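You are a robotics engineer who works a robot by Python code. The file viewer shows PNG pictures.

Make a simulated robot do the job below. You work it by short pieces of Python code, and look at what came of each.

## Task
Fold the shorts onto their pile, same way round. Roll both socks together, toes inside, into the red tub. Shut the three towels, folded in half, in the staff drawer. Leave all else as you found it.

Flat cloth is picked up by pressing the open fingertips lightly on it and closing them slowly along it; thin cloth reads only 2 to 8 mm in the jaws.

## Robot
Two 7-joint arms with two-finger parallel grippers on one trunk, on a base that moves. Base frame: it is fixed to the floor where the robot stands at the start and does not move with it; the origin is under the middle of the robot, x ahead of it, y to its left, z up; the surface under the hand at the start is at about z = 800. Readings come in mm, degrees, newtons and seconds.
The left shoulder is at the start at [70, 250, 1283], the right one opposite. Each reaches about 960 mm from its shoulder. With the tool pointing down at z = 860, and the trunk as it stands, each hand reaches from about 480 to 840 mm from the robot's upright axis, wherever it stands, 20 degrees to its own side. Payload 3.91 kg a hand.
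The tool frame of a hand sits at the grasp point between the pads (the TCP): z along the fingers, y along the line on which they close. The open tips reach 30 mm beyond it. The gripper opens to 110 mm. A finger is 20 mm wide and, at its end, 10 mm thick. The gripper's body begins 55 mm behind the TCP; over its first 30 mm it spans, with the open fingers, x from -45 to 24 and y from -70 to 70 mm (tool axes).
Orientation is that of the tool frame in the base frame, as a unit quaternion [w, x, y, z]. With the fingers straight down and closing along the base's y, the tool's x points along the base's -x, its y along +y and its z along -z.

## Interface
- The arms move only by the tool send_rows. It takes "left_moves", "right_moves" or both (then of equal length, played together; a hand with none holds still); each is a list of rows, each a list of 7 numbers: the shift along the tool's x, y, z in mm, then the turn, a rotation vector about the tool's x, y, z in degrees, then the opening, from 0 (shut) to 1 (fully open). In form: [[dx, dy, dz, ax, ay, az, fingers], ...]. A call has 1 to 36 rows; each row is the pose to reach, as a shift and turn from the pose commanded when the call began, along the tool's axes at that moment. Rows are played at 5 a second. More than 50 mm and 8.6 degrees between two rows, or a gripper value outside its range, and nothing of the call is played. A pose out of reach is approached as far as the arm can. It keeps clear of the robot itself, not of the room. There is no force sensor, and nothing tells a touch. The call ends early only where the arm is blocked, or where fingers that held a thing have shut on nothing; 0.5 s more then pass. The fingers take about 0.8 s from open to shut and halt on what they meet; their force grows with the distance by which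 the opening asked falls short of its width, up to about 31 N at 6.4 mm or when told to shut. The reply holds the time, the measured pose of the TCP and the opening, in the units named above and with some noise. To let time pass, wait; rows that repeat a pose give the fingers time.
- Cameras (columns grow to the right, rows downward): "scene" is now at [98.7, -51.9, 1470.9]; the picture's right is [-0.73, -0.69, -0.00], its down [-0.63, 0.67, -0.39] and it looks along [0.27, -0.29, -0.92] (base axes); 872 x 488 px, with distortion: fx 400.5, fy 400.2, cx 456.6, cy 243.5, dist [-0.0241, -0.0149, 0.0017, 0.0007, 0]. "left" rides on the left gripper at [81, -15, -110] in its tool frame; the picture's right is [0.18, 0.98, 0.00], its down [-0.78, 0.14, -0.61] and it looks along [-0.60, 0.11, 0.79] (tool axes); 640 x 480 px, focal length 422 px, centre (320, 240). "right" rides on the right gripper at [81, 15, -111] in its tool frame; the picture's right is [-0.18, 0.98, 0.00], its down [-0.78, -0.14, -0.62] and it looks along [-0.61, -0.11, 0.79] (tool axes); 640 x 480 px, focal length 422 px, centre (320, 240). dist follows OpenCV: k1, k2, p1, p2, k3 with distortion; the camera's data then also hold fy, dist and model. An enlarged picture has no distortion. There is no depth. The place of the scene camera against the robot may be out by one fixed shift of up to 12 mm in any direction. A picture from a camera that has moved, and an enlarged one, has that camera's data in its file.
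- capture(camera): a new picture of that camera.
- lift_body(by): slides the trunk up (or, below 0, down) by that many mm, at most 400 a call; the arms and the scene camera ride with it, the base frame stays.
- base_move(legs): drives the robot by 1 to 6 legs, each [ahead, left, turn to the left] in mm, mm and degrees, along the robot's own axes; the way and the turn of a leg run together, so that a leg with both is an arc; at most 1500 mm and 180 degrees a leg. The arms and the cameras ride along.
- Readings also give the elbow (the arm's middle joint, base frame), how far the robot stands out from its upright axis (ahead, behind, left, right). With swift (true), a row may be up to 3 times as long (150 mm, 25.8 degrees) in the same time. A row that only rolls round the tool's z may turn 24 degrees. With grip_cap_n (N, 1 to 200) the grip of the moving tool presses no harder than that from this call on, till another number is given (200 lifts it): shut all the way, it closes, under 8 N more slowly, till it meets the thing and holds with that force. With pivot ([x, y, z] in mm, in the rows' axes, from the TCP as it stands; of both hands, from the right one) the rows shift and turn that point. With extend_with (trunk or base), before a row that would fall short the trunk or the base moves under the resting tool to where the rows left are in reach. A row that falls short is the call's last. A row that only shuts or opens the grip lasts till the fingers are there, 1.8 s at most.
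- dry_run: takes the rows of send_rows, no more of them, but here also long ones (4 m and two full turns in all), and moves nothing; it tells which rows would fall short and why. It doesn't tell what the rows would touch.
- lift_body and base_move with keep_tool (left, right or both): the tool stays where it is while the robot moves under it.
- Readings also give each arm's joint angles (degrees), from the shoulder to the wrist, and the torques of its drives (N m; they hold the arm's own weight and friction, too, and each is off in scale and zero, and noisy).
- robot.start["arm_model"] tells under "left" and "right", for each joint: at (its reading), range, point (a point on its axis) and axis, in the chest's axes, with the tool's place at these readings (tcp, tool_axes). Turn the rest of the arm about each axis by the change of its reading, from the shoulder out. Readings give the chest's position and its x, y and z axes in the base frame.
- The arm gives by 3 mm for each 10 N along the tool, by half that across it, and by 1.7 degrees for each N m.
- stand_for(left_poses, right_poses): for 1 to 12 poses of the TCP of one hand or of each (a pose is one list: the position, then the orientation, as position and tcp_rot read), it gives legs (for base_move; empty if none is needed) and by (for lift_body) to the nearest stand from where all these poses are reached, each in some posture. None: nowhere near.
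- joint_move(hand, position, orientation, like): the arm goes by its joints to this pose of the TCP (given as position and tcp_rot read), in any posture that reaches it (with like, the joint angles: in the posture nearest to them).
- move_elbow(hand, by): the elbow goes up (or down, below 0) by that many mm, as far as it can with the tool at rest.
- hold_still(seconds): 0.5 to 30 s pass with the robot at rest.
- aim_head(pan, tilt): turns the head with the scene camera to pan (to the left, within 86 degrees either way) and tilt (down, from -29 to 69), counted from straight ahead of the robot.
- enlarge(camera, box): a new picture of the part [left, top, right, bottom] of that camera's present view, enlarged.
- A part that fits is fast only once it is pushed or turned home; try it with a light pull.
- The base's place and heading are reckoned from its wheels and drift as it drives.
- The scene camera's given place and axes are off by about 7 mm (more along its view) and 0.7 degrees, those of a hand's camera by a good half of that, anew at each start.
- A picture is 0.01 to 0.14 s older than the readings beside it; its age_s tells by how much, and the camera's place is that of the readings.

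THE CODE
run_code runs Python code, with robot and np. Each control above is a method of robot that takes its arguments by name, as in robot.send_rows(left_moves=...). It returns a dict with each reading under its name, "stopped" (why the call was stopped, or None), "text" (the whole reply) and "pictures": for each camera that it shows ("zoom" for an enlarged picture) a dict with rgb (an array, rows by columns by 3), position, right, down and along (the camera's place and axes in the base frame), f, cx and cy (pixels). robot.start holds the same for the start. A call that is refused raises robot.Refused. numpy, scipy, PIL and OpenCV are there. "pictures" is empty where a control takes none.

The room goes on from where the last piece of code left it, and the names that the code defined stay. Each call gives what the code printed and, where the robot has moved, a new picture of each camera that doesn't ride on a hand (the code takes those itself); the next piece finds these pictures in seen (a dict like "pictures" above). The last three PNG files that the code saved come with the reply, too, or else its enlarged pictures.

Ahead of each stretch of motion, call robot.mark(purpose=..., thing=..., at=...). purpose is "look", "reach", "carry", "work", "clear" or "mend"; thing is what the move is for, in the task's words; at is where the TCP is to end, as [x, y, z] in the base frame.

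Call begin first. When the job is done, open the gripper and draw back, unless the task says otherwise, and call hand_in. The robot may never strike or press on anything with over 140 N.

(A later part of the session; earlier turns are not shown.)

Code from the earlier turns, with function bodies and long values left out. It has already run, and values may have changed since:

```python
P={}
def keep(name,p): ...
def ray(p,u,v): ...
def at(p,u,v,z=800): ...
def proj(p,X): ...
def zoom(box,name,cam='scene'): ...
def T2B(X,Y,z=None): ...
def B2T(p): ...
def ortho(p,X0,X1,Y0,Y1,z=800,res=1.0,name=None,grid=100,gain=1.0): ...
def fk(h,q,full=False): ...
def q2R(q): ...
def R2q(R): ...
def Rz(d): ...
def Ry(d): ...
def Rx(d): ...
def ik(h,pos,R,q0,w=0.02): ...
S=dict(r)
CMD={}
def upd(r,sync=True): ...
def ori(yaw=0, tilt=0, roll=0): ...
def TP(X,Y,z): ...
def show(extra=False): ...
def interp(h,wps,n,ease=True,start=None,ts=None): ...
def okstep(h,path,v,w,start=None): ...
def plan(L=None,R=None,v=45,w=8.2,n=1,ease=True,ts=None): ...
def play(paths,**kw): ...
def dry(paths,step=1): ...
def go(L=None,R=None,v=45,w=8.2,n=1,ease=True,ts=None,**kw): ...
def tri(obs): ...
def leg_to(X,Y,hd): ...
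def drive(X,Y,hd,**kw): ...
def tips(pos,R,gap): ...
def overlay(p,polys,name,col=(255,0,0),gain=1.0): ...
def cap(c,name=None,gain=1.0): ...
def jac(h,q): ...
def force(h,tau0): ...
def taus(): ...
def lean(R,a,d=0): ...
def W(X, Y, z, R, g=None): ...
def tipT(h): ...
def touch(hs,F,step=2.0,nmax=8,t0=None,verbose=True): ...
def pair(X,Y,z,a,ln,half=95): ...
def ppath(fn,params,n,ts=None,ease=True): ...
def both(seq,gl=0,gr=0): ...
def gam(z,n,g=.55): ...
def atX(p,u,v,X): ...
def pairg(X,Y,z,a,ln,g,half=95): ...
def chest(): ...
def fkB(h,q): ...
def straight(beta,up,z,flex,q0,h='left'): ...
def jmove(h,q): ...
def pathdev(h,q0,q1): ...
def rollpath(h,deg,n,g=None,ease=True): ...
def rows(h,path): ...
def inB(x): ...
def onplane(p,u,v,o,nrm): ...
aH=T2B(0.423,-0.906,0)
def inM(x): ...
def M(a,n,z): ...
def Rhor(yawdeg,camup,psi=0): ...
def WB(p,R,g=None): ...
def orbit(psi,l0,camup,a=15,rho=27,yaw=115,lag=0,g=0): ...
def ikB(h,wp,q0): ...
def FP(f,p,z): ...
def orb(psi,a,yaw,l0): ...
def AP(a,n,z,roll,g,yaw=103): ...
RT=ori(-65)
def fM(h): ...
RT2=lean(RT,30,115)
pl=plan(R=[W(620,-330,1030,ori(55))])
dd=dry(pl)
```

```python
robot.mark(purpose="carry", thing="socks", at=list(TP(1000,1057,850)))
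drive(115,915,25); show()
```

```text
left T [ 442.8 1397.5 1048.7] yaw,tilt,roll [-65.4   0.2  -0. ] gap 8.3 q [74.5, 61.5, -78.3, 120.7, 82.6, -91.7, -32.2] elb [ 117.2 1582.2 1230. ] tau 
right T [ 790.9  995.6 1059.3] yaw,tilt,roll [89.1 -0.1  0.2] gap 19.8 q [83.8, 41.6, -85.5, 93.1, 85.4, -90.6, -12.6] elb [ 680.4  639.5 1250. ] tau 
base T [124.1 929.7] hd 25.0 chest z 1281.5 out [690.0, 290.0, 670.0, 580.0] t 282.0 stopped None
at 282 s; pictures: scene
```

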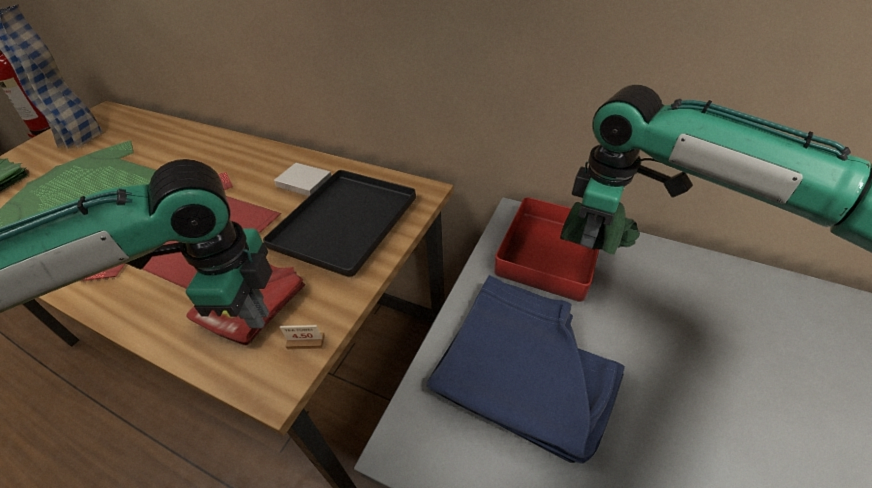

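```python
P['s14']=seen['scene']
z=zoom([480,175,660,310],'z1'); gam(z,'z1',.6)
p=P['s14']
print('base',[B2T(at(p,*uv,800)) for uv in[(496,275),(584,300)]])
for zz in(855,865,875): print(zz,[B2T(at(p,*uv,zz)) for uv in[(496,257),(589,284),(525,197)]])
print('tab',B2T(at(p,355,467)),B2T(at(p,502,198)))
gam(cap('right'),'r5',.6)
```

```text
base [array([ 858.8, 1172.7,  800. ]), array([872.4, 970.9, 800. ])]
855 [array([ 862.2, 1178. ,  855. ]), array([871.3, 972.4, 855. ]), array([1099.6, 1187.4,  855. ])]
865 [array([ 852.9, 1175.1,  865. ]), array([861.9, 972.7, 865. ]), array([1086.7, 1184.4,  865. ])]
875 [array([ 843.6, 1172.3,  875. ]), array([852.4, 973. , 875. ]), array([1073.8, 1181.4,  875. ])]
tab [ 379.4 1230.5  800. ] [1138.6 1261.7  800. ]
at 282 s; pictures: z1.png, r5.png
```

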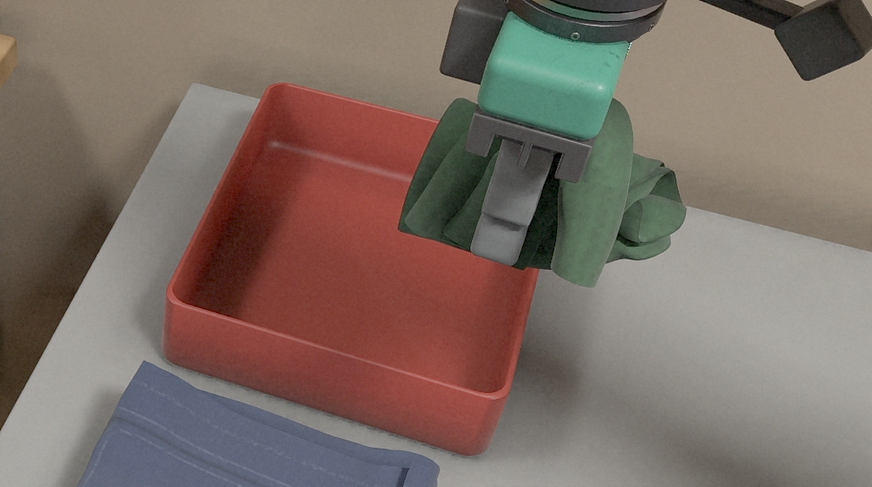

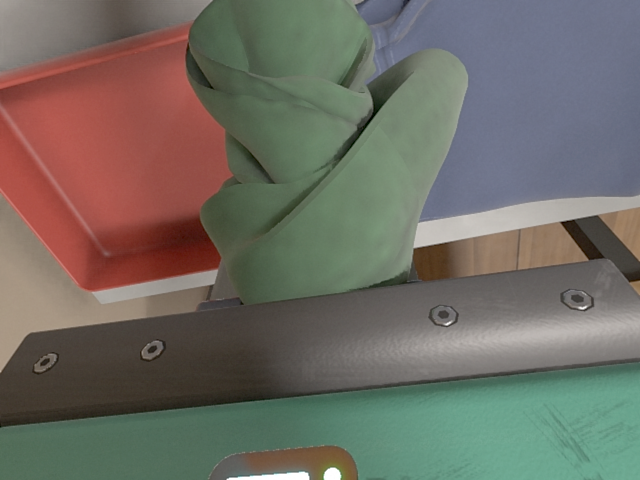

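```python
RP=lean(ori(92),33,2)
pl=plan(R=[W(975,1082,935,lean(ori(92),28,2)),W(1000,1090,865,RP),W(1006,1090,820,RP)],ts=[.55,.78,1],v=35)
dd=dry(pl)
if 'every row' in dd['text']:
    t0=taus(); play(pl); show(); gam(zoom([470,110,680,310],'z1'),'z1',.6); gam(cap('right'),'r5',.6)
```

```text
14 rows: every row is in reach
left T [ 442.1 1399.3 1048.1] yaw,tilt,roll [-65.4   0.2  -0. ] gap 8.3 q [74.5, 61.6, -78.3, 120.8, 82.5, -91.7, -32.2] elb [ 117.1 1582.4 1231.1] tau 
right T [ 990.1 1090.7  845.7] yaw,tilt,roll [ 91.8  -0.  -32.8] gap 19.8 q [69.5, 13.5, -94.1, 39.0, 51.5, -51.3, -22.6] elb [ 657.7  822.7 1142.9] tau 
base T [124.2 929.6] hd 25.0 chest z 1281.9 out [890.0, 290.0, 670.0, 400.0] t 285.4 stopped None
at 285 s; pictures: scene, z1.png, r5.png
```

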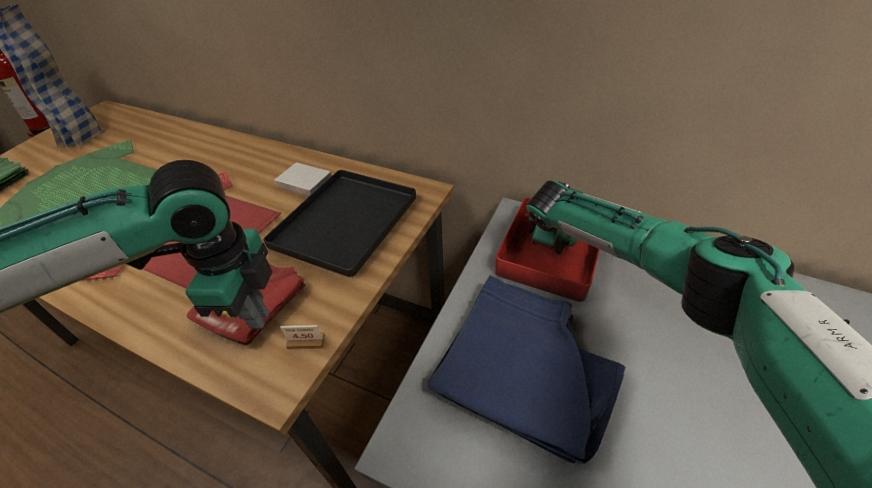

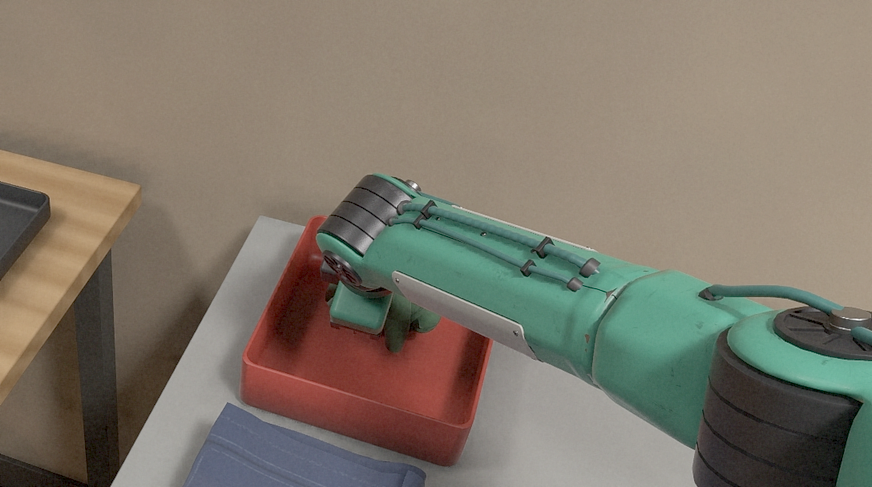

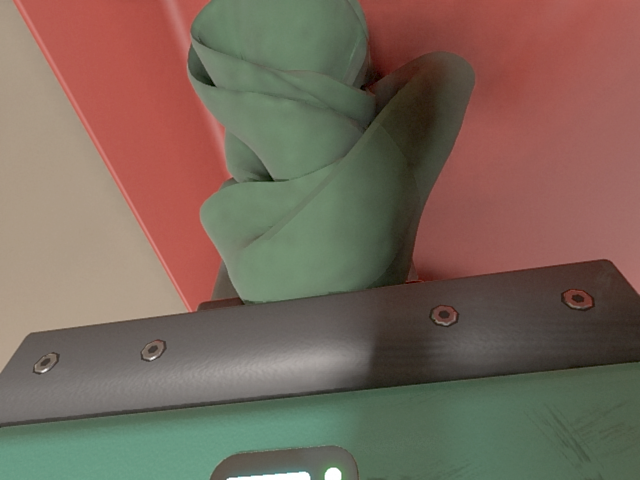

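```python
robot.mark(purpose="clear", thing="socks", at=list(TP(930,1070,990)))
pl=plan(R=[W(996,1090,817,RP,0.15),W(996,1090,830,RP,.62),W(985,1090,868,RP,.75),W(960,1085,930,lean(ori(92),25,2),.75),W(915,1060,975,lean(ori(92),15,2),.75)],ts=[.15,.45,.65,.83,1],n=15,ease=False)
dd=dry(pl)
if 'every row' in dd['text']:
    play(pl); show(); gam(cap('right'),'r5',.6); gam(zoom([480,160,640,310],'z1'),'z1',.6)
```

```text
15 rows: every row is in reach
left T [ 442.5 1399.2 1048. ] yaw,tilt,roll [-65.4   0.2  -0. ] gap 8.3 q [74.5, 61.6, -78.3, 120.7, 82.7, -91.8, -32.2] elb [ 117.  1582.3 1229.8] tau 
right T [ 906.6 1061.2 1004.8] yaw,tilt,roll [ 92.1  -0.1 -15.2] gap 82.1 q [81.7, 29.0, -89.4, 70.5, 70.1, -78.0, -22.9] elb [ 690.2  726.2 1229.1] tau 
base T [124.2 929.6] hd 25.0 chest z 1280.6 out [820.0, 290.0, 670.0, 500.0] t 289.2 stopped None
at 289 s; pictures: scene, r5.png, z1.png
```

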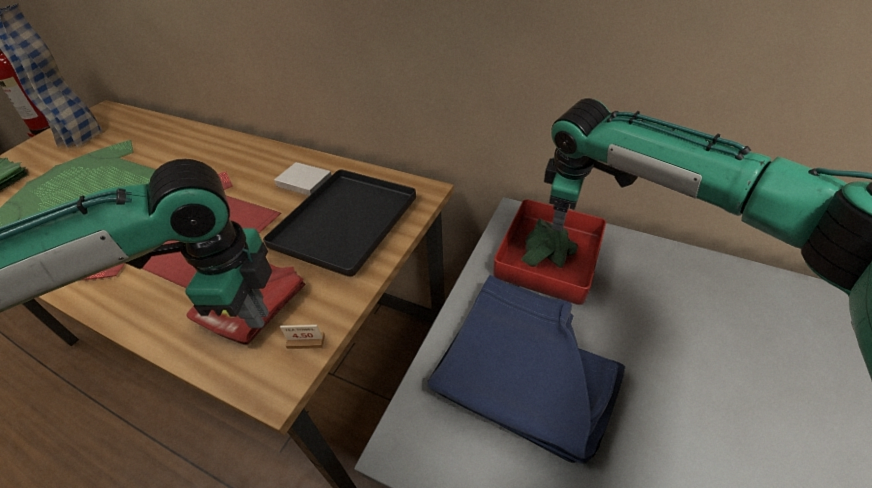

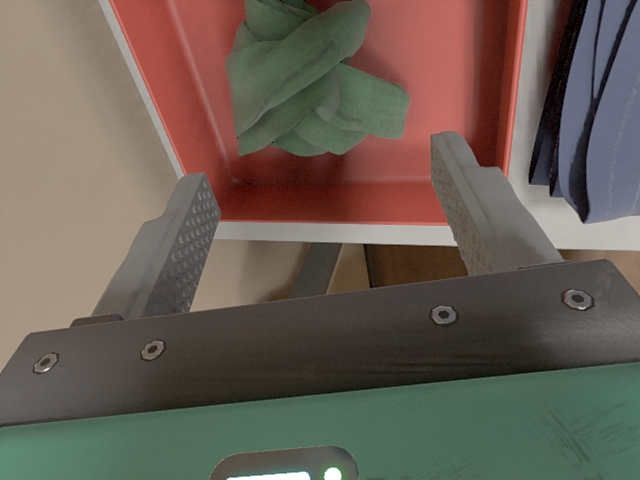

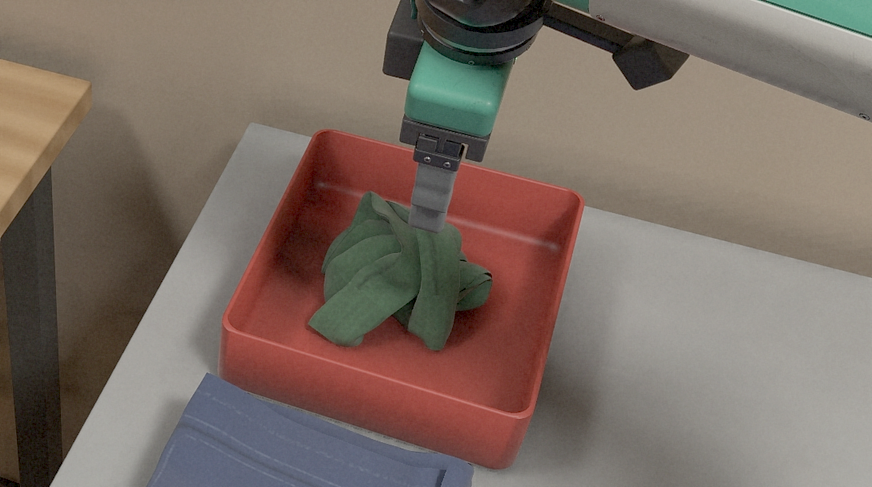

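```python
P['s15']=seen['scene']
z=zoom([510,210,590,275],'z1'); gam(z,'z1',.5)
z2=zoom([200,0,440,180],'z2','right'); gam(z2,'z2',.5)
ortho(P['right'],850,1110,950,1200,z=822,res=.35,name='o1',grid=50,gain=2.2)
```

```text
at 289 s; pictures: z1.png, z2.png, o1.png
```

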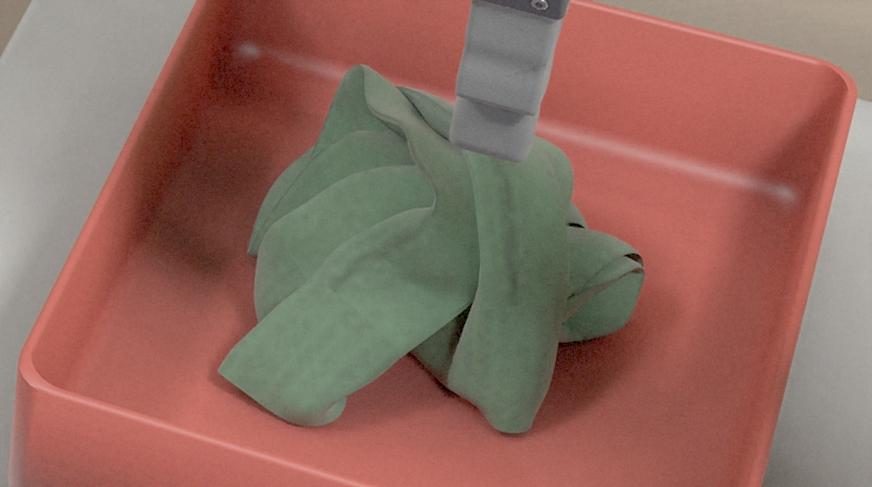

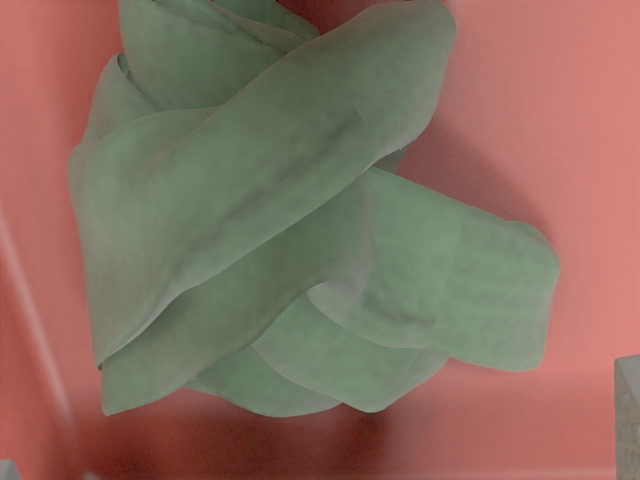

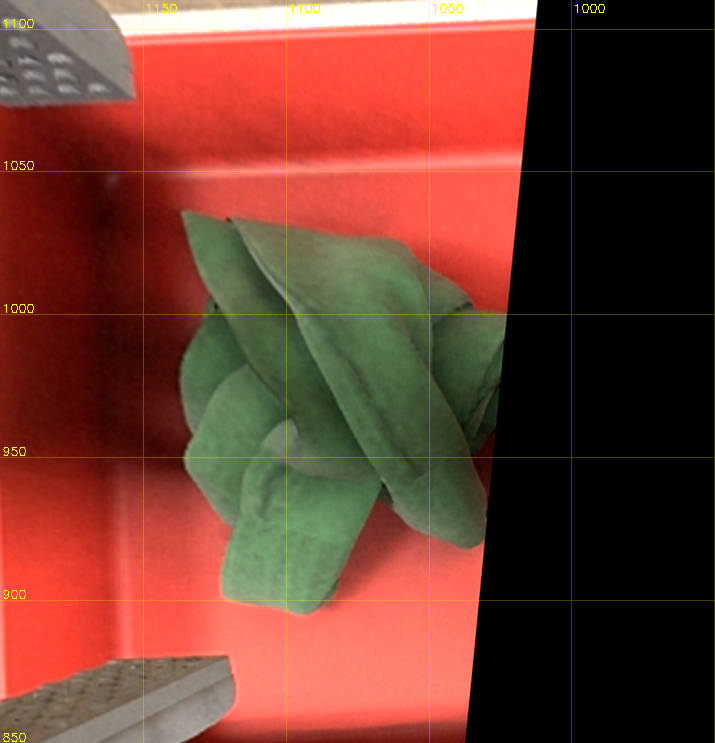

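```python
p=P['right']
print('rim far',[B2T(at(p,*uv,853)) for uv in[(106,0),(185,172)]],'rim near',[B2T(at(p,*uv,853)) for uv in[(520,0),(500,165)]],'rim left',[B2T(at(p,*uv,853)) for uv in[(225,219),(445,222)]])
print('floor',[B2T(at(p,*uv,800)) for uv in[(165,20),(235,182),(430,185)]])
for n,o in dict(cuff1=[(P['z2'],541,369),(P['z1'],219,371)],heel=[(P['z2'],107,414),(P['z1'],362,66)],top=[(P['z2'],308,292),(P['z1'],433,208)],cuff2=[(P['z2'],440,8),(P['z1'],520,432)]).items():
    x,e=tri(o); print(n,B2T(x),e)
```

```text
rim far [array([1079.6, 1009.1,  853. ]), array([1070.4, 1134.5,  853. ])] rim near [array([ 837.3, 1032.8,  853. ]), array([ 835.8, 1126.8,  853. ])] rim left [array([1048.5, 1181. ,  853. ]), array([ 867.3, 1174.2,  853. ])]
floor [array([1078.5, 1033.3,  800. ]), array([1061.3, 1177.2,  800. ]), array([ 880.8, 1176.7,  800. ])]
cuff1 [ 905.  1126.   821.3] [6.7, 6.7]
heel [1023.1 1121.2  854.6] [7.1, 7.1]
top [ 950.4 1079.8  872.2] [5.3, 5.3]
cuff2 [ 924.9 1035.1  818.9] [5.4, 5.4]
at 289 s; pictures: none, as the robot has not moved
```

```python
robot.mark(purpose="mend", thing="socks", at=list(TP(977,1083,840)))
def LW(X,z,ln,g,Y=1083): return W(X,Y,z,lean(ori(92),ln,2),g)
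pl=plan(R=[LW(945,890,20,1),LW(948,843,20,1),LW(966,828,9,1),LW(979,812,0,1)],ts=[.35,.58,.8,1],v=22,w=5)
dd=dry(pl)
if 'every row' in dd['text']:
    play(pl); gam(cap('right'),'r4',.6)
    go(R=[LW(979,812,0,.36)],n=7,ease=False); show()
    gam(cap('right'),'r5',.6); gam(zoom([490,170,620,300],'z1'),'z1',.6)
```

```text
14 rows: right hand would fall short: row 12, 13, 14 (row 12: joint 4 at its end (1 is at the shoulder); short by 8.0 mm and 3.0 degrees; the last pose is in reach with the trunk moved by -200.0 mm; with extend_with the robot looks for a place from which the rows are in reach)
at 289 s; pictures: scene
```

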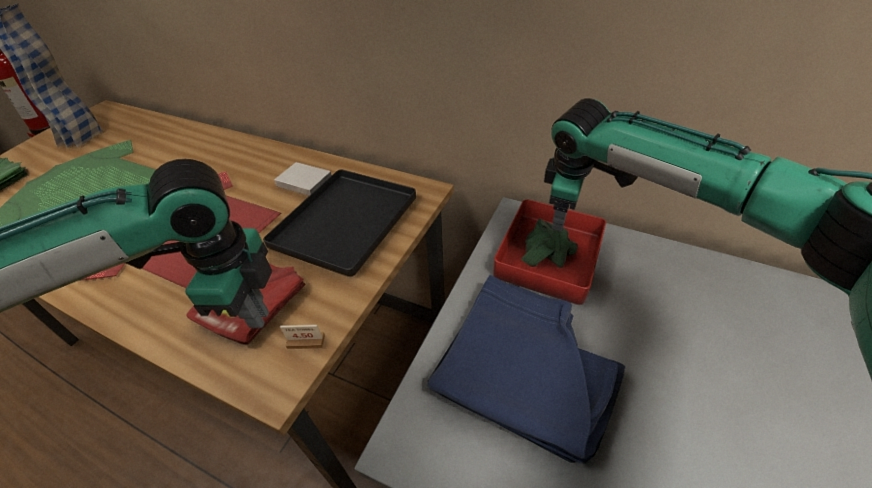

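```python
upd(robot.lift_body(by=-75)); print(tipT('right'),tipT('left'))
pl=plan(R=[LW(945,880,20,1),LW(948,843,20,1),LW(966,828,9,1),LW(979,812,0,1)],ts=[.3,.55,.78,1],v=22,w=5)
dd=dry(pl)
if 'every row' in dd['text']:
    play(pl); gam(cap('right'),'r4',.6)
    go(R=[LW(979,812,0,.36)],n=7,ease=False); show()
    gam(cap('right'),'r5',.6); gam(zoom([490,170,640,320],'z1'),'z1',.6)
```

```text
[ 914.1 1060.9  901.2] [ 442.2 1398.2  943.7]
12 rows: right hand would fall short: row 11, 12 (row 11: the arm is stretched; short by 4.0 mm and 1.0 degrees; the last pose is in reach with the trunk moved by -150.0 mm; with extend_with the robot looks for a place from which the rows are in reach)
at 291 s; pictures: scene
```

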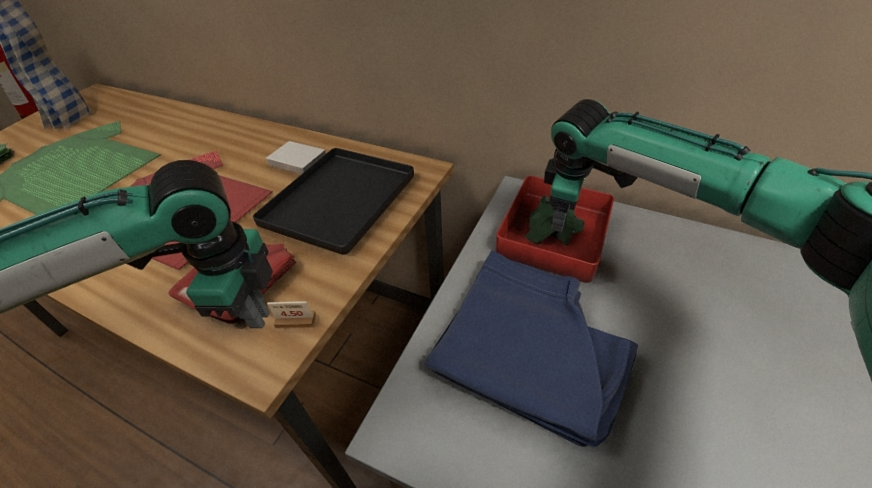

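```python
def LW(X,z,ln,g,Y=1087): return W(X,Y,z,lean(ori(92,12),ln,2),g)
pl=plan(R=[LW(945,880,20,1),LW(948,843,20,1),LW(966,828,10,1),LW(979,814,2,1)],ts=[.3,.55,.78,1],v=22,w=5)
dd=dry(pl)
if 'every row' in dd['text']:
    play(pl); gam(cap('right'),'r4',.6)
    go(R=[LW(979,813,2,.36)],n=7,ease=False); show()
    gam(cap('right'),'r5',.6); gam(zoom([490,150,640,300],'z1'),'z1',.6)
```

```text
11 rows: every row is in reach
left T [ 442.2 1399.2  973.4] yaw,tilt,roll [-65.4   0.2  -0. ] gap 8.3 q [74.1, 61.5, -78.0, 120.7, 82.4, -91.7, -32.2] elb [ 117.2 1582.3 1155. ] tau 
right T [ 980.3 1082.1  841. ] yaw,tilt,roll [92.4 12.  -1.7] gap 38.9 q [74.6, 9.7, -77.4, 18.8, 85.5, -71.1, -60.9] elb [ 661.   853.9 1107.1] tau 
base T [124.2 929.6] hd 25.0 chest z 1207.9 out [900.0, 290.0, 670.0, 370.0] t 299.2 stopped None
at 299 s; pictures: scene, r4.png, r5.png, z1.png
```

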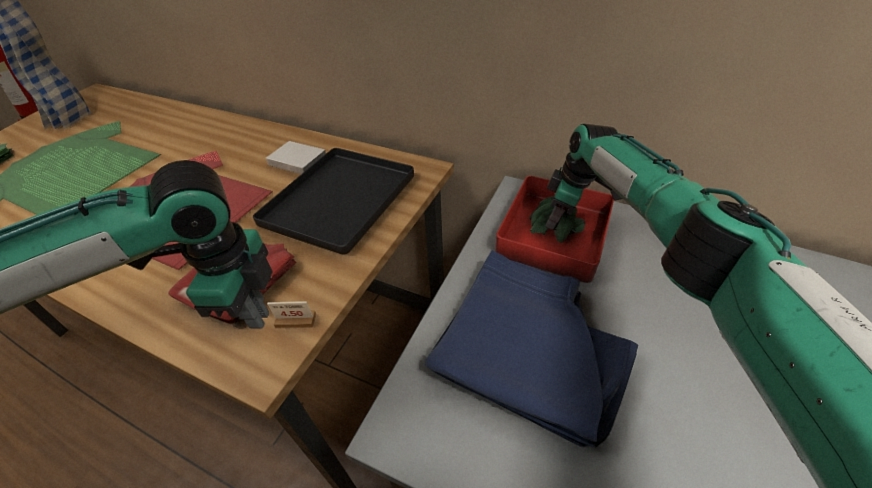

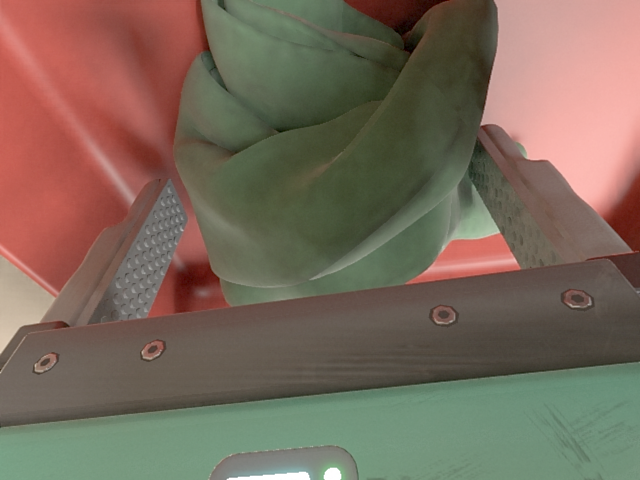

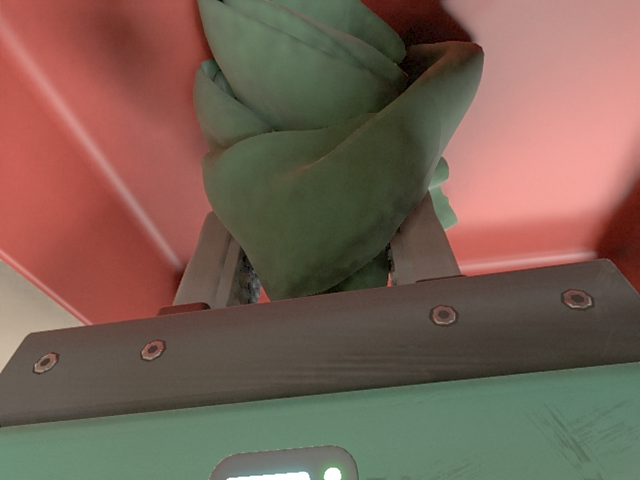

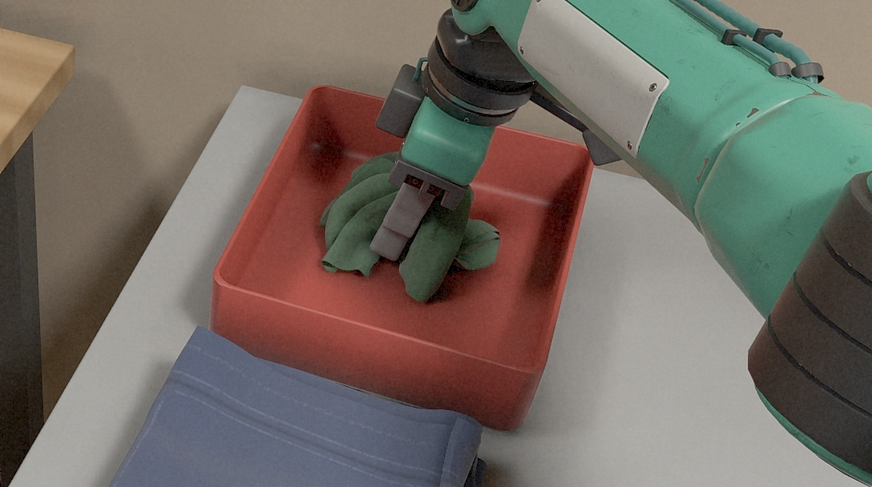

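```python
pl=plan(R=[LW(990,850,10,.3),LW(1030,862,36,.3),LW(1036,848,41,.3),LW(1020,833,41,.3),LW(1003,828,41,.3)],ts=[.22,.6,.72,.86,1],v=18,w=5.5,ease=False)
dd=dry(pl)
if 'every row' in dd['text']:
    play(pl); show(); gam(cap('right'),'r4',.6); gam(zoom([490,150,640,300],'z1'),'z1',.6)
```

```text
13 rows: every row is in reach
left T [ 442.1 1399.   973.5] yaw,tilt,roll [-65.4   0.2  -0. ] gap 8.3 q [74.3, 61.5, -77.9, 120.7, 82.6, -91.9, -32.2] elb [ 117.1 1582.2 1154.1] tau 
right T [ 984.1 1080.4  849.4] yaw,tilt,roll [ 99.8   9.2 -41.5] gap 32.4 q [73.3, 27.7, -93.5, 63.4, 42.7, -46.4, -13.2] elb [ 679.2  729.6 1101. ] tau 
base T [124.2 929.6] hd 25.0 chest z 1205.9 out [880.0, 290.0, 670.0, 490.0] t 302.1 stopped None
at 302 s; pictures: scene, r4.png, z1.png
```

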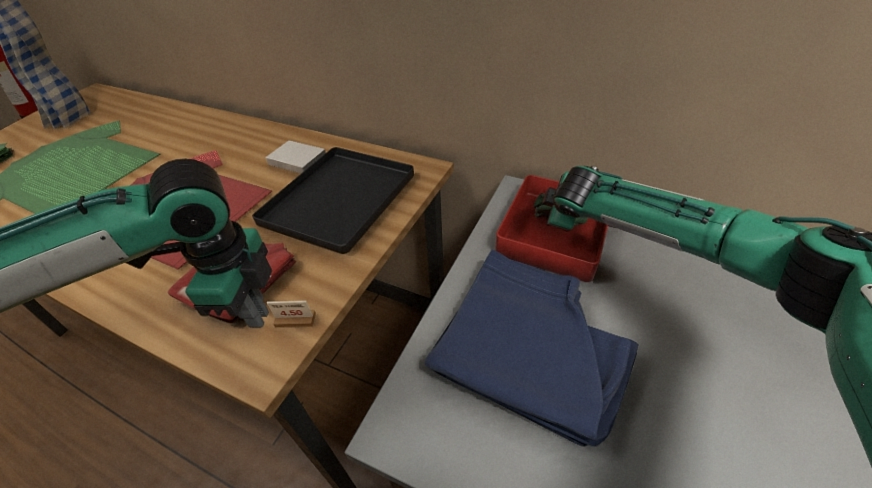

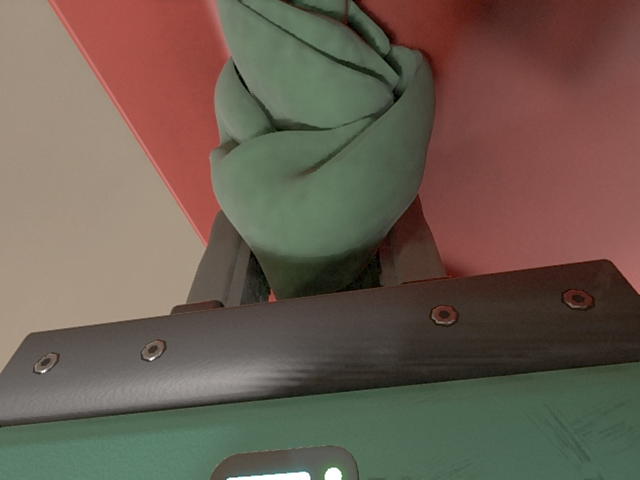

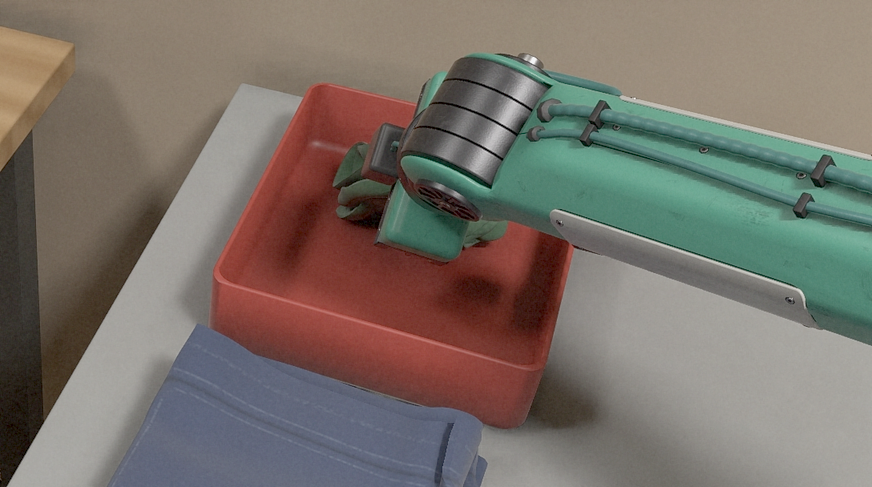

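```python
robot.mark(purpose="clear", thing="socks", at=list(TP(860,1040,1010)))
pl=plan(R=[LW(982,837,37,.64),LW(962,842,28,1),LW(945,900,24,1),LW(900,965,15,.8,Y=1070),LW(850,985,10,.6,Y=1030)],ts=[.25,.5,.68,.86,1],n=18,ease=False)
dd=dry(pl)
if 'every row' in dd['text']:
    play({'right':pl['right'][:15]}); gam(cap('right'),'r5',.6); play({'right':pl['right'][15:]}); show(); gam(cap('right'),'r4',.6); gam(zoom([505,175,605,255],'z1'),'z1',.55)
```

```text
18 rows: every row is in reach
left T [ 442.8 1399.5  972.8] yaw,tilt,roll [-65.4   0.2  -0. ] gap 8.3 q [74.2, 61.5, -78.0, 120.6, 82.6, -91.9, -32.3] elb [ 118.  1582.4 1153.9] tau 
right T [ 846.2 1024.3 1013.5] yaw,tilt,roll [ 93.9  12.  -10.2] gap 69.5 q [85.2, 42.4, -84.1, 89.9, 81.1, -77.7, -20.0] elb [ 680.3  634.2 1183. ] tau 
base T [124.2 929.6] hd 25.0 chest z 1206.3 out [750.0, 290.0, 670.0, 580.0] t 307.4 stopped None
at 307 s; pictures: scene, r5.png, r4.png, z1.png
```

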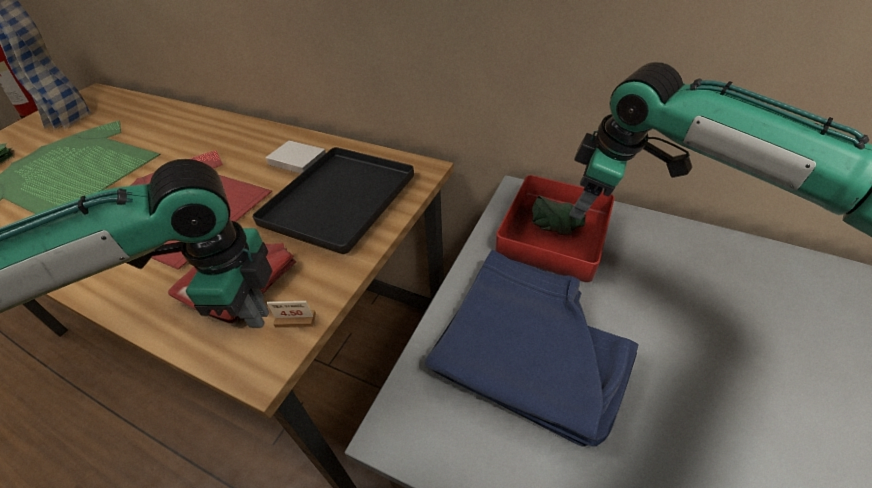

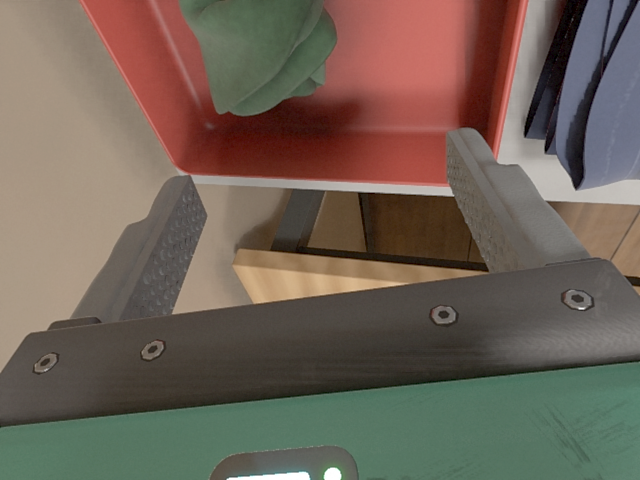

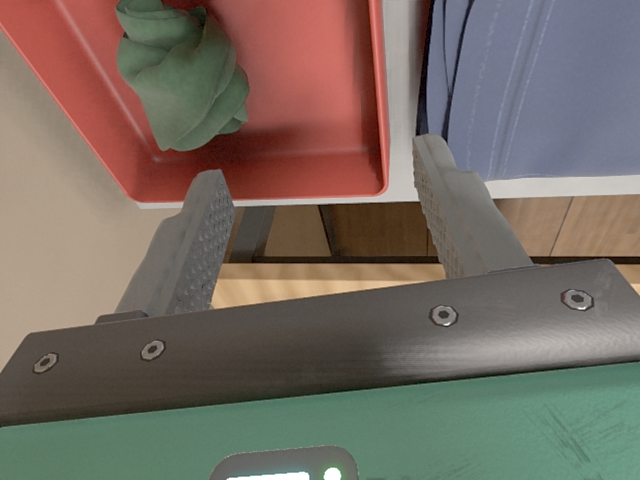

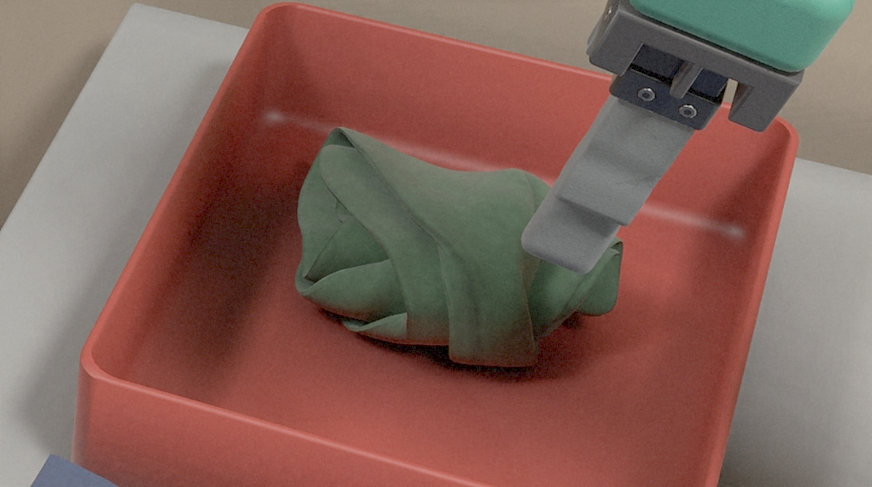

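```python
robot.mark(purpose="reach", thing="towels", at=list(TP(830,-180,900)))
upd(robot.lift_body(by=75))
drive(100,0,-5); upd(robot.aim_head(pan=0,tilt=52),False); show()
```

```text
left T [ 608.8  245.7 1048.5] yaw,tilt,roll [-94.6   0.3  -0. ] gap 8.3 q [74.6, 61.5, -78.4, 120.7, 82.6, -91.7, -32.2] elb [ 414.8  564.4 1230. ] tau 
right T [ 777.1 -279.  1088.4] yaw,tilt,roll [ 64.7  12.  -10. ] gap 65.5 q [85.9, 42.5, -85.2, 89.9, 81.8, -77.2, -20.0] elb [ 441.2 -538.  1261.9] tau 
base T [99.  -5.9] hd -4.2 chest z 1281.4 out [740.0, 290.0, 670.0, 580.0] t 315.1 stopped None
at 315 s; pictures: scene
```

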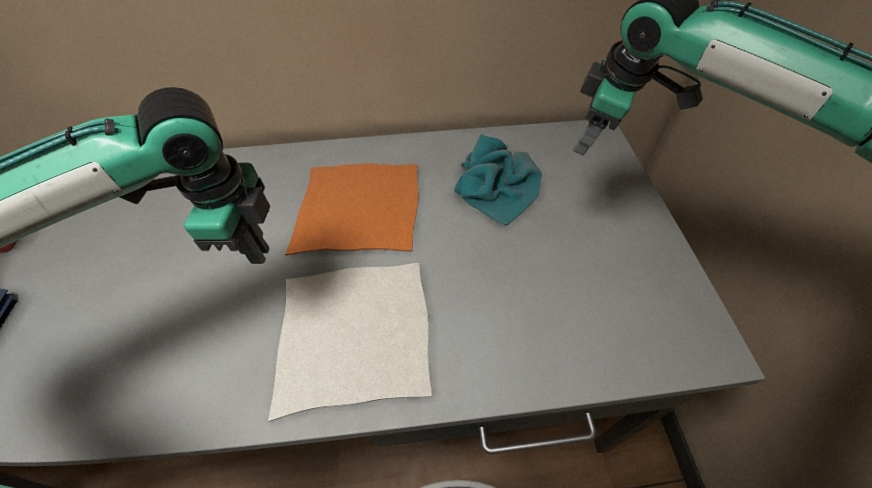

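```python
P['s16']=seen['scene']
ortho(P['s16'],300,1200,-650,400,z=804,res=1,name='o1',grid=50,gain=1.2)
z=zoom([435,125,565,235],'z1'); gam(z,'z1',.7)
gam(cap('right'),'r5',.7)
```

```text
at 315 s; pictures: o1.png, z1.png, r5.png
```

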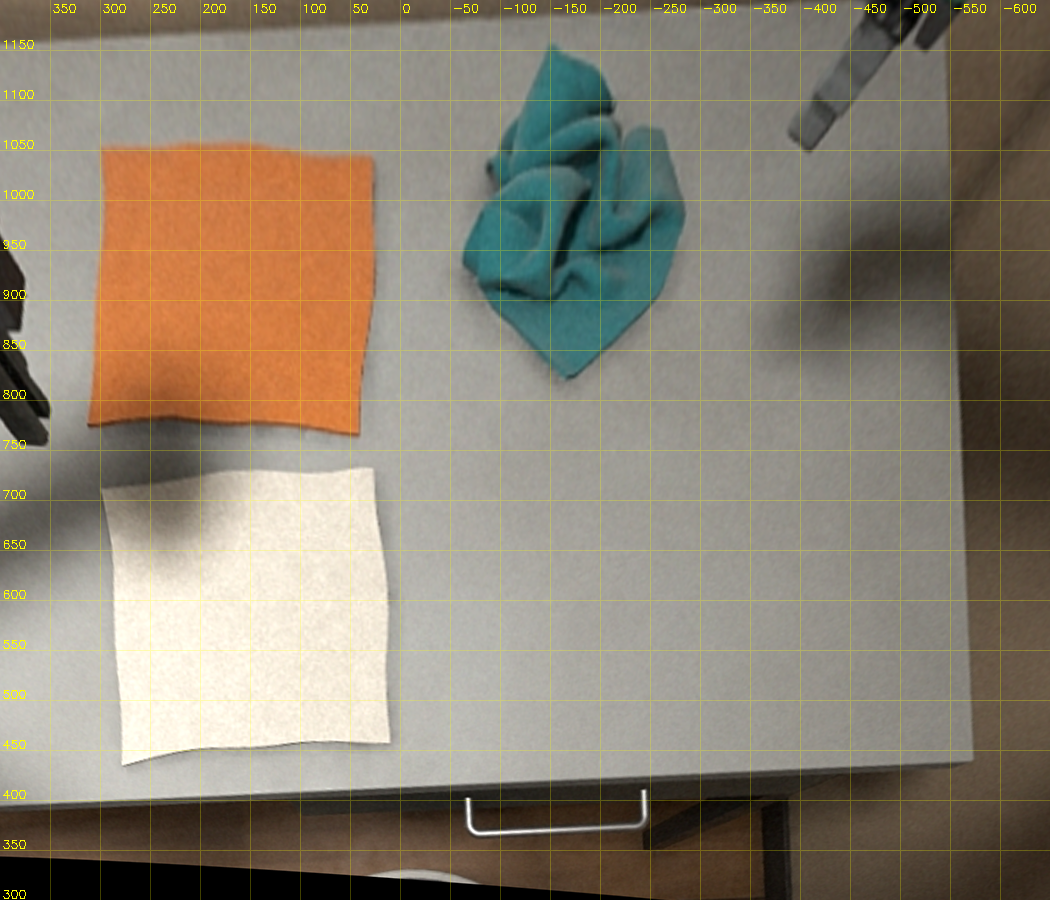

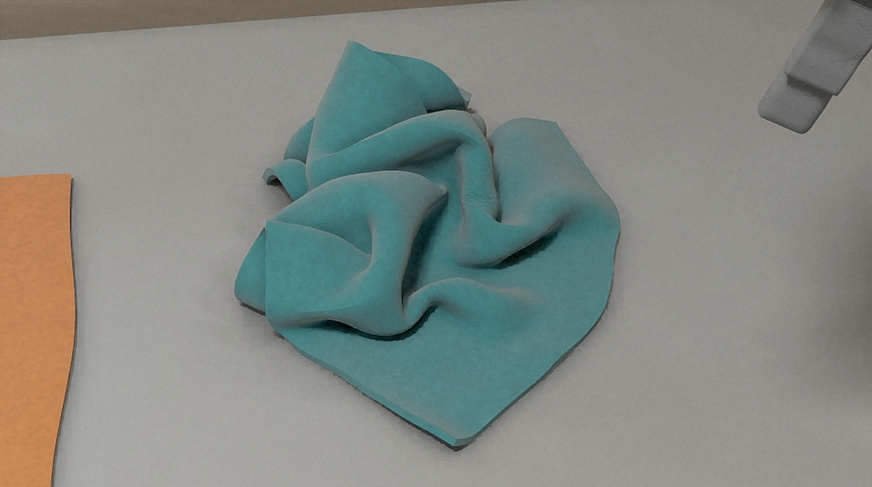

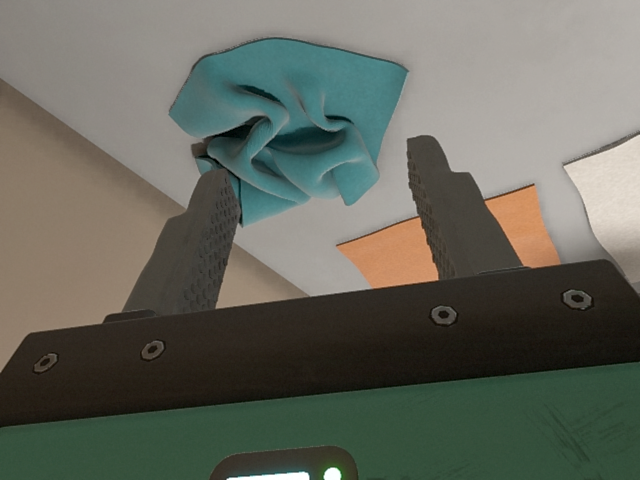

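```python
p=P['s16']
a=at(p,0,463);b=at(p,763,378); print(B2T(a),B2T(b))
e=(a-b)[:2]; TH=np.arctan2(e[1],e[0])-np.pi/2; print(np.degrees(TH)); print(B2T(a),B2T(b))
for n,o in dict(C1=[(P['z1'],458,440),(P['right'],408,70)],C2=[(P['z1'],557,122),(P['right'],169,112)],C3=[(P['z1'],267,222),(P['right'],348,205)],C4=[(P['z1'],351,41),(P['right'],243,226)],mid=[(P['z1'],620,232),(P['right'],268,39)],orR=[(p,412,250),(P['right'],534,184)],orF=[(p,418,165),(P['right'],336,245)],wh=[(p,419,263),(P['right'],563,165)]).items():
    x,e=tri(o); print(n,B2T(x),e)
show()
z=zoom([140,20,320,170],'z2','right'); gam(z,'z2',.7)
z=zoom([360,385,700,488],'z3'); gam(z,'z3',.4)
```

```text
[378.1 733.3 800. ] [ 441.1 -572.6  800. ]
-17.388456970021902
[413.  714.3 800. ] [ 413.  -593.1  800. ]
C1 [ 795.4 -206.6  819.4] [5.4, 5.4]
C2 [1029.9 -311.8  815.1] [7.3, 7.3]
C3 [ 921.1 -125.2  858.2] [5.6, 5.6]
C4 [1025.5 -184.2  886.8] [7.0, 7.0]
mid [ 864.3 -306.7  870.3] [18.7, 18.7]
orR [757.2   1.1 808.2] [5.8, 5.8]
orF [1022.4  -27.   810.1] [6.0, 6.0]
wh [723.  -11.3 808. ] [4.9, 4.9]
left T [ 620.   216.  1048.5] yaw,tilt,roll [-97.4   0.3  -0. ] gap 8.3 q [74.6, 61.5, -78.4, 120.7, 82.6, -91.7, -32.2] elb [ 441.5  543.8 1230. ] tau 
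right T [ 762.7 -316.1 1088.4] yaw,tilt,roll [ 61.9  12.  -10. ] gap 65.5 q [85.9, 42.5, -85.2, 89.9, 81.8, -77.2, -20.0] elb [ 414.8 -558.7 1261.9] tau 
base T [ 98.6 -10.6] hd -7.0 chest z 1281.4 out [740.0, 290.0, 670.0, 580.0] t 315.1 stopped None
at 315 s; pictures: z2.png, z3.png
```

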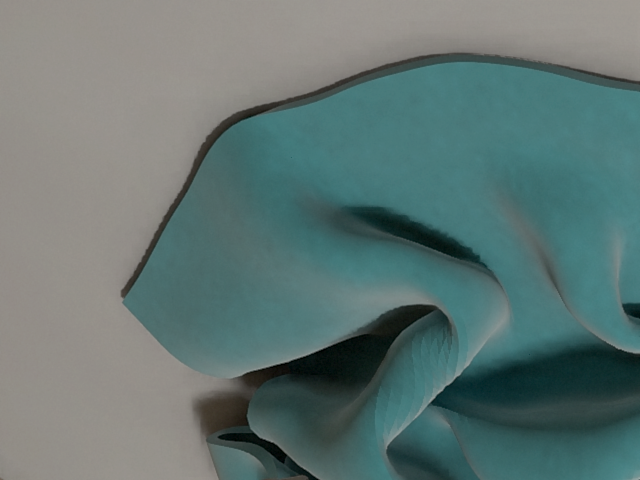

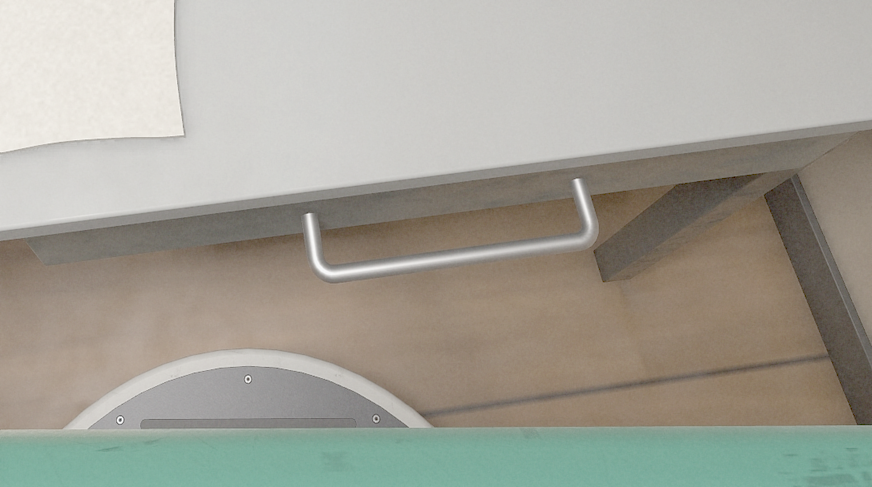

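```python
robot.mark(purpose="reach", thing="towels", at=list(TP(1010,-312,830)))
drive(215,-25,-13)
RLt=ori(-43); RRt=ori(190,-26)
pl=plan(L=[W(800,-160,930,ori(-50),.42),W(815,-215,868,RLt,.42)],R=[W(985,-335,935,ori(170,-22),.42),W(1005,-312,865,RRt,.42)],ts=[.75,1])
dd=dry(pl)
if 'every row' in dd['text']:
    play(pl,grip_cap_n=200); show()
    cap('left','l3');cap('right','r3')
    for h,k,dz in(('left','l3',62),('right','r3',64)):
        pos=np.array(S[h+'_position']);R=q2R(S[h+'_tcp_rot']);g=S[h+'_finger_gap']
        overlay(P[k],tips(pos-[0,0,dz],R,g),k,gain=1.2)
```

```text
25 rows: every row is in reach
left T [ 815.7 -214.4  898.2] yaw,tilt,roll [-43.3  -0.2   0. ] gap 46.4 q [66.7, 5.7, -83.1, 69.5, 66.6, -86.0, 33.0] elb [ 705.2  139.9 1126.1] tau 
right T [ 992.8 -314.5  891.5] yaw,tilt,roll [-169.9  -26.1   -0.2] gap 46.4 q [74.8, 16.0, -96.3, 51.9, 76.0, -47.5, -161.0] elb [ 577.  -457.5 1178.1] tau 
base T [217.  -23.1] hd -12.7 chest z 1281.7 out [860.0, 290.0, 340.0, 420.0] t 323.1 stopped None
at 323 s; pictures: scene, l3.png, r3.png
```

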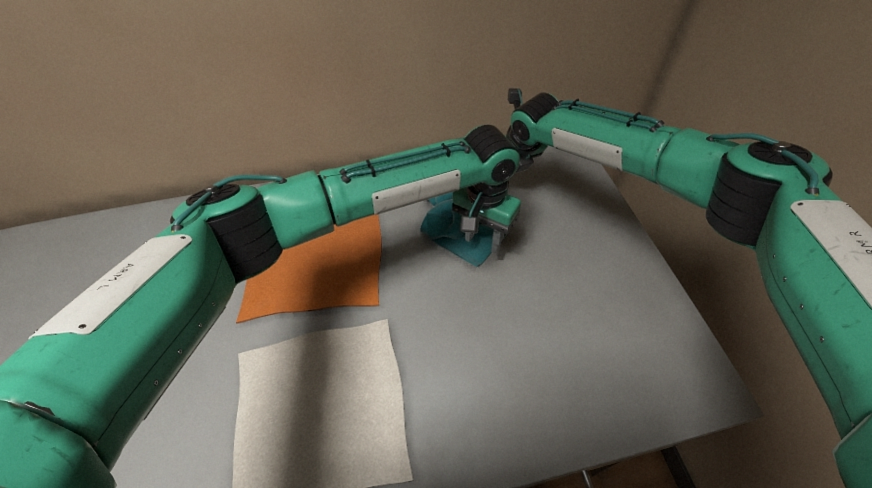

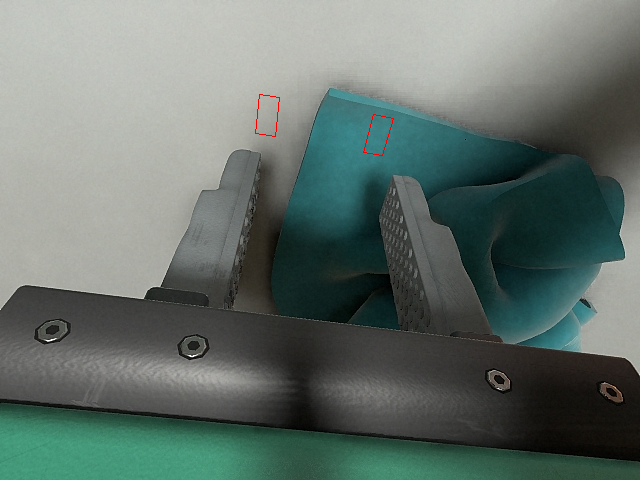

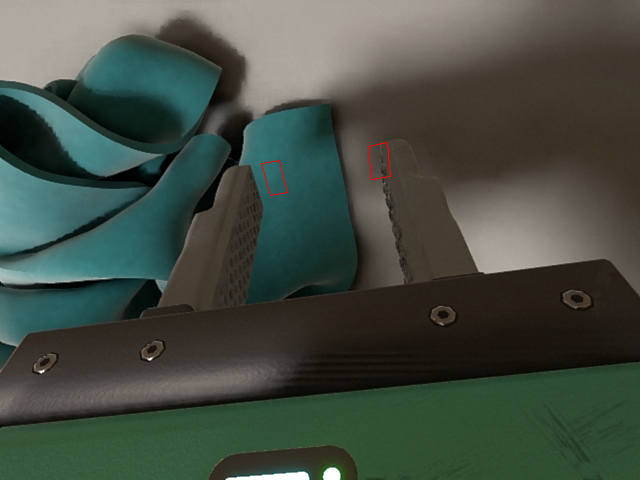

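```python
def edgegrip(p,uvC,uvE,z,inward_hint,along=22,out=7,gap=44):
    C=B2T(at(p,*uvC,z))[:2];E=B2T(at(p,*uvE,z))[:2]; e=(E-C)/np.linalg.norm(E-C); nin=np.array([-e[1],e[0]])
    if nin@np.array(inward_hint)<0: nin=-nin
    c=C+along*e+(gap/2-out)*nin
    print('corner',C,'edge',np.round(e,2).tolist(),'in',round(np.degrees(np.arctan2(nin[1],nin[0])),1),'centre',c); return c,nin
cL,nL=edgegrip(P['l3'],(329,92),(285,210),810,(1,1),along=24,gap=46)
cR,nR=edgegrip(P['r3'],(331,102),(349,200),802,(0,1),along=22,gap=42)
aL=np.degrees(np.arctan2(nL[1],nL[0])); aR=np.degrees(np.arctan2(nR[1],nR[0]))
RLt=lean(ori(aL-90),3,aL); RRt=lean(ori(aR+90,-26),3,aR)
pl=plan(L=[W(*cL,835,RLt,.42),W(*cL,810,RLt,.42)],R=[W(*cR,832,RRt,.38),W(*cR,808,RRt,.38)],v=16)
dd=dry(pl)
if 'every row' in dd['text']:
    play(pl); t0=touch(['left','right'],{'left':4,'right':4},step=2.0)
    cap('left','l4',1.3);cap('right','r4',1.3)
```

```text
corner [ 802.2 -202.4] edge [0.6, -0.8] in 37.0 centre [ 829.4 -212. ]
corner [1040.2 -314. ] edge [-0.98, -0.21] in 102.1 centre [1015.7 -304.9]
6 rows: right hand would fall short: row 4, 5, 6 (row 4: joint 7 at its end (1 is at the shoulder); short by 8.0 mm and 0.0 degrees; another posture of the arm reaches the last pose; with extend_with the robot looks for a place from which the rows are in reach)
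at 323 s; pictures: scene
```

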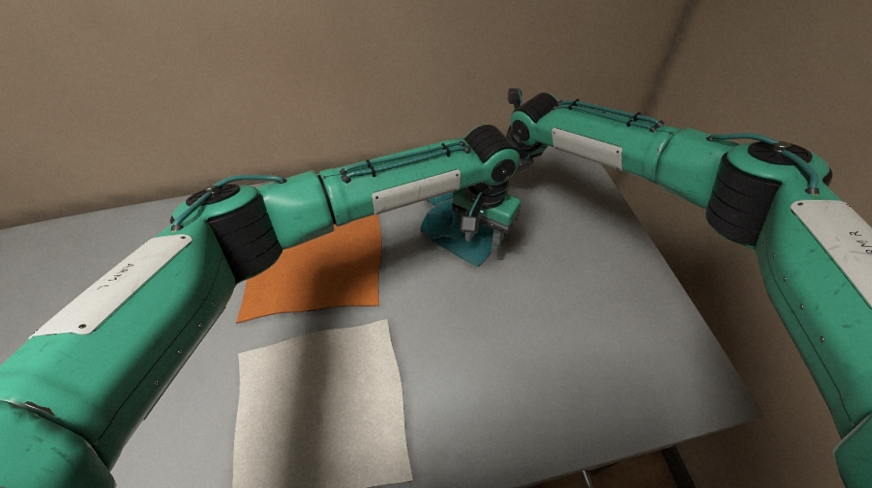

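```python
RLt=lean(ori(aL-90,10),3,aL); RRt=lean(ori(180,-26),3,90); nR=np.array([0,1.])
pl=plan(L=[W(*cL,835,RLt,.42),W(*cL,812,RLt,.42)],R=[W(*cR,832,RRt,.38),W(*cR,808,RRt,.38)],v=16)
dd=dry(pl)
if 'every row' in dd['text']:
    play(pl); t0=touch(['left','right'],{'left':4,'right':4},step=2.0)
    cap('left','l4',1.3);cap('right','r4',1.3)
```

```text
6 rows: every row is in reach
left 839.5 839.4 [-0.7  0.5  1.3]
right 832.9 833.7 [ 0.4 -0.   1.9]
left 837.5 838.1 [0.1 0.5 0.2]
right 830.9 833.0 [0.4 0.4 3.2]
left 835.5 836.5 [-0.3  1.1  2.2]
right 828.9 832.5 [0.5 0.2 5.8]
left 833.5 835.7 [-0.1  1.   4.4]
at 328 s; pictures: scene, l4.png, r4.png
```

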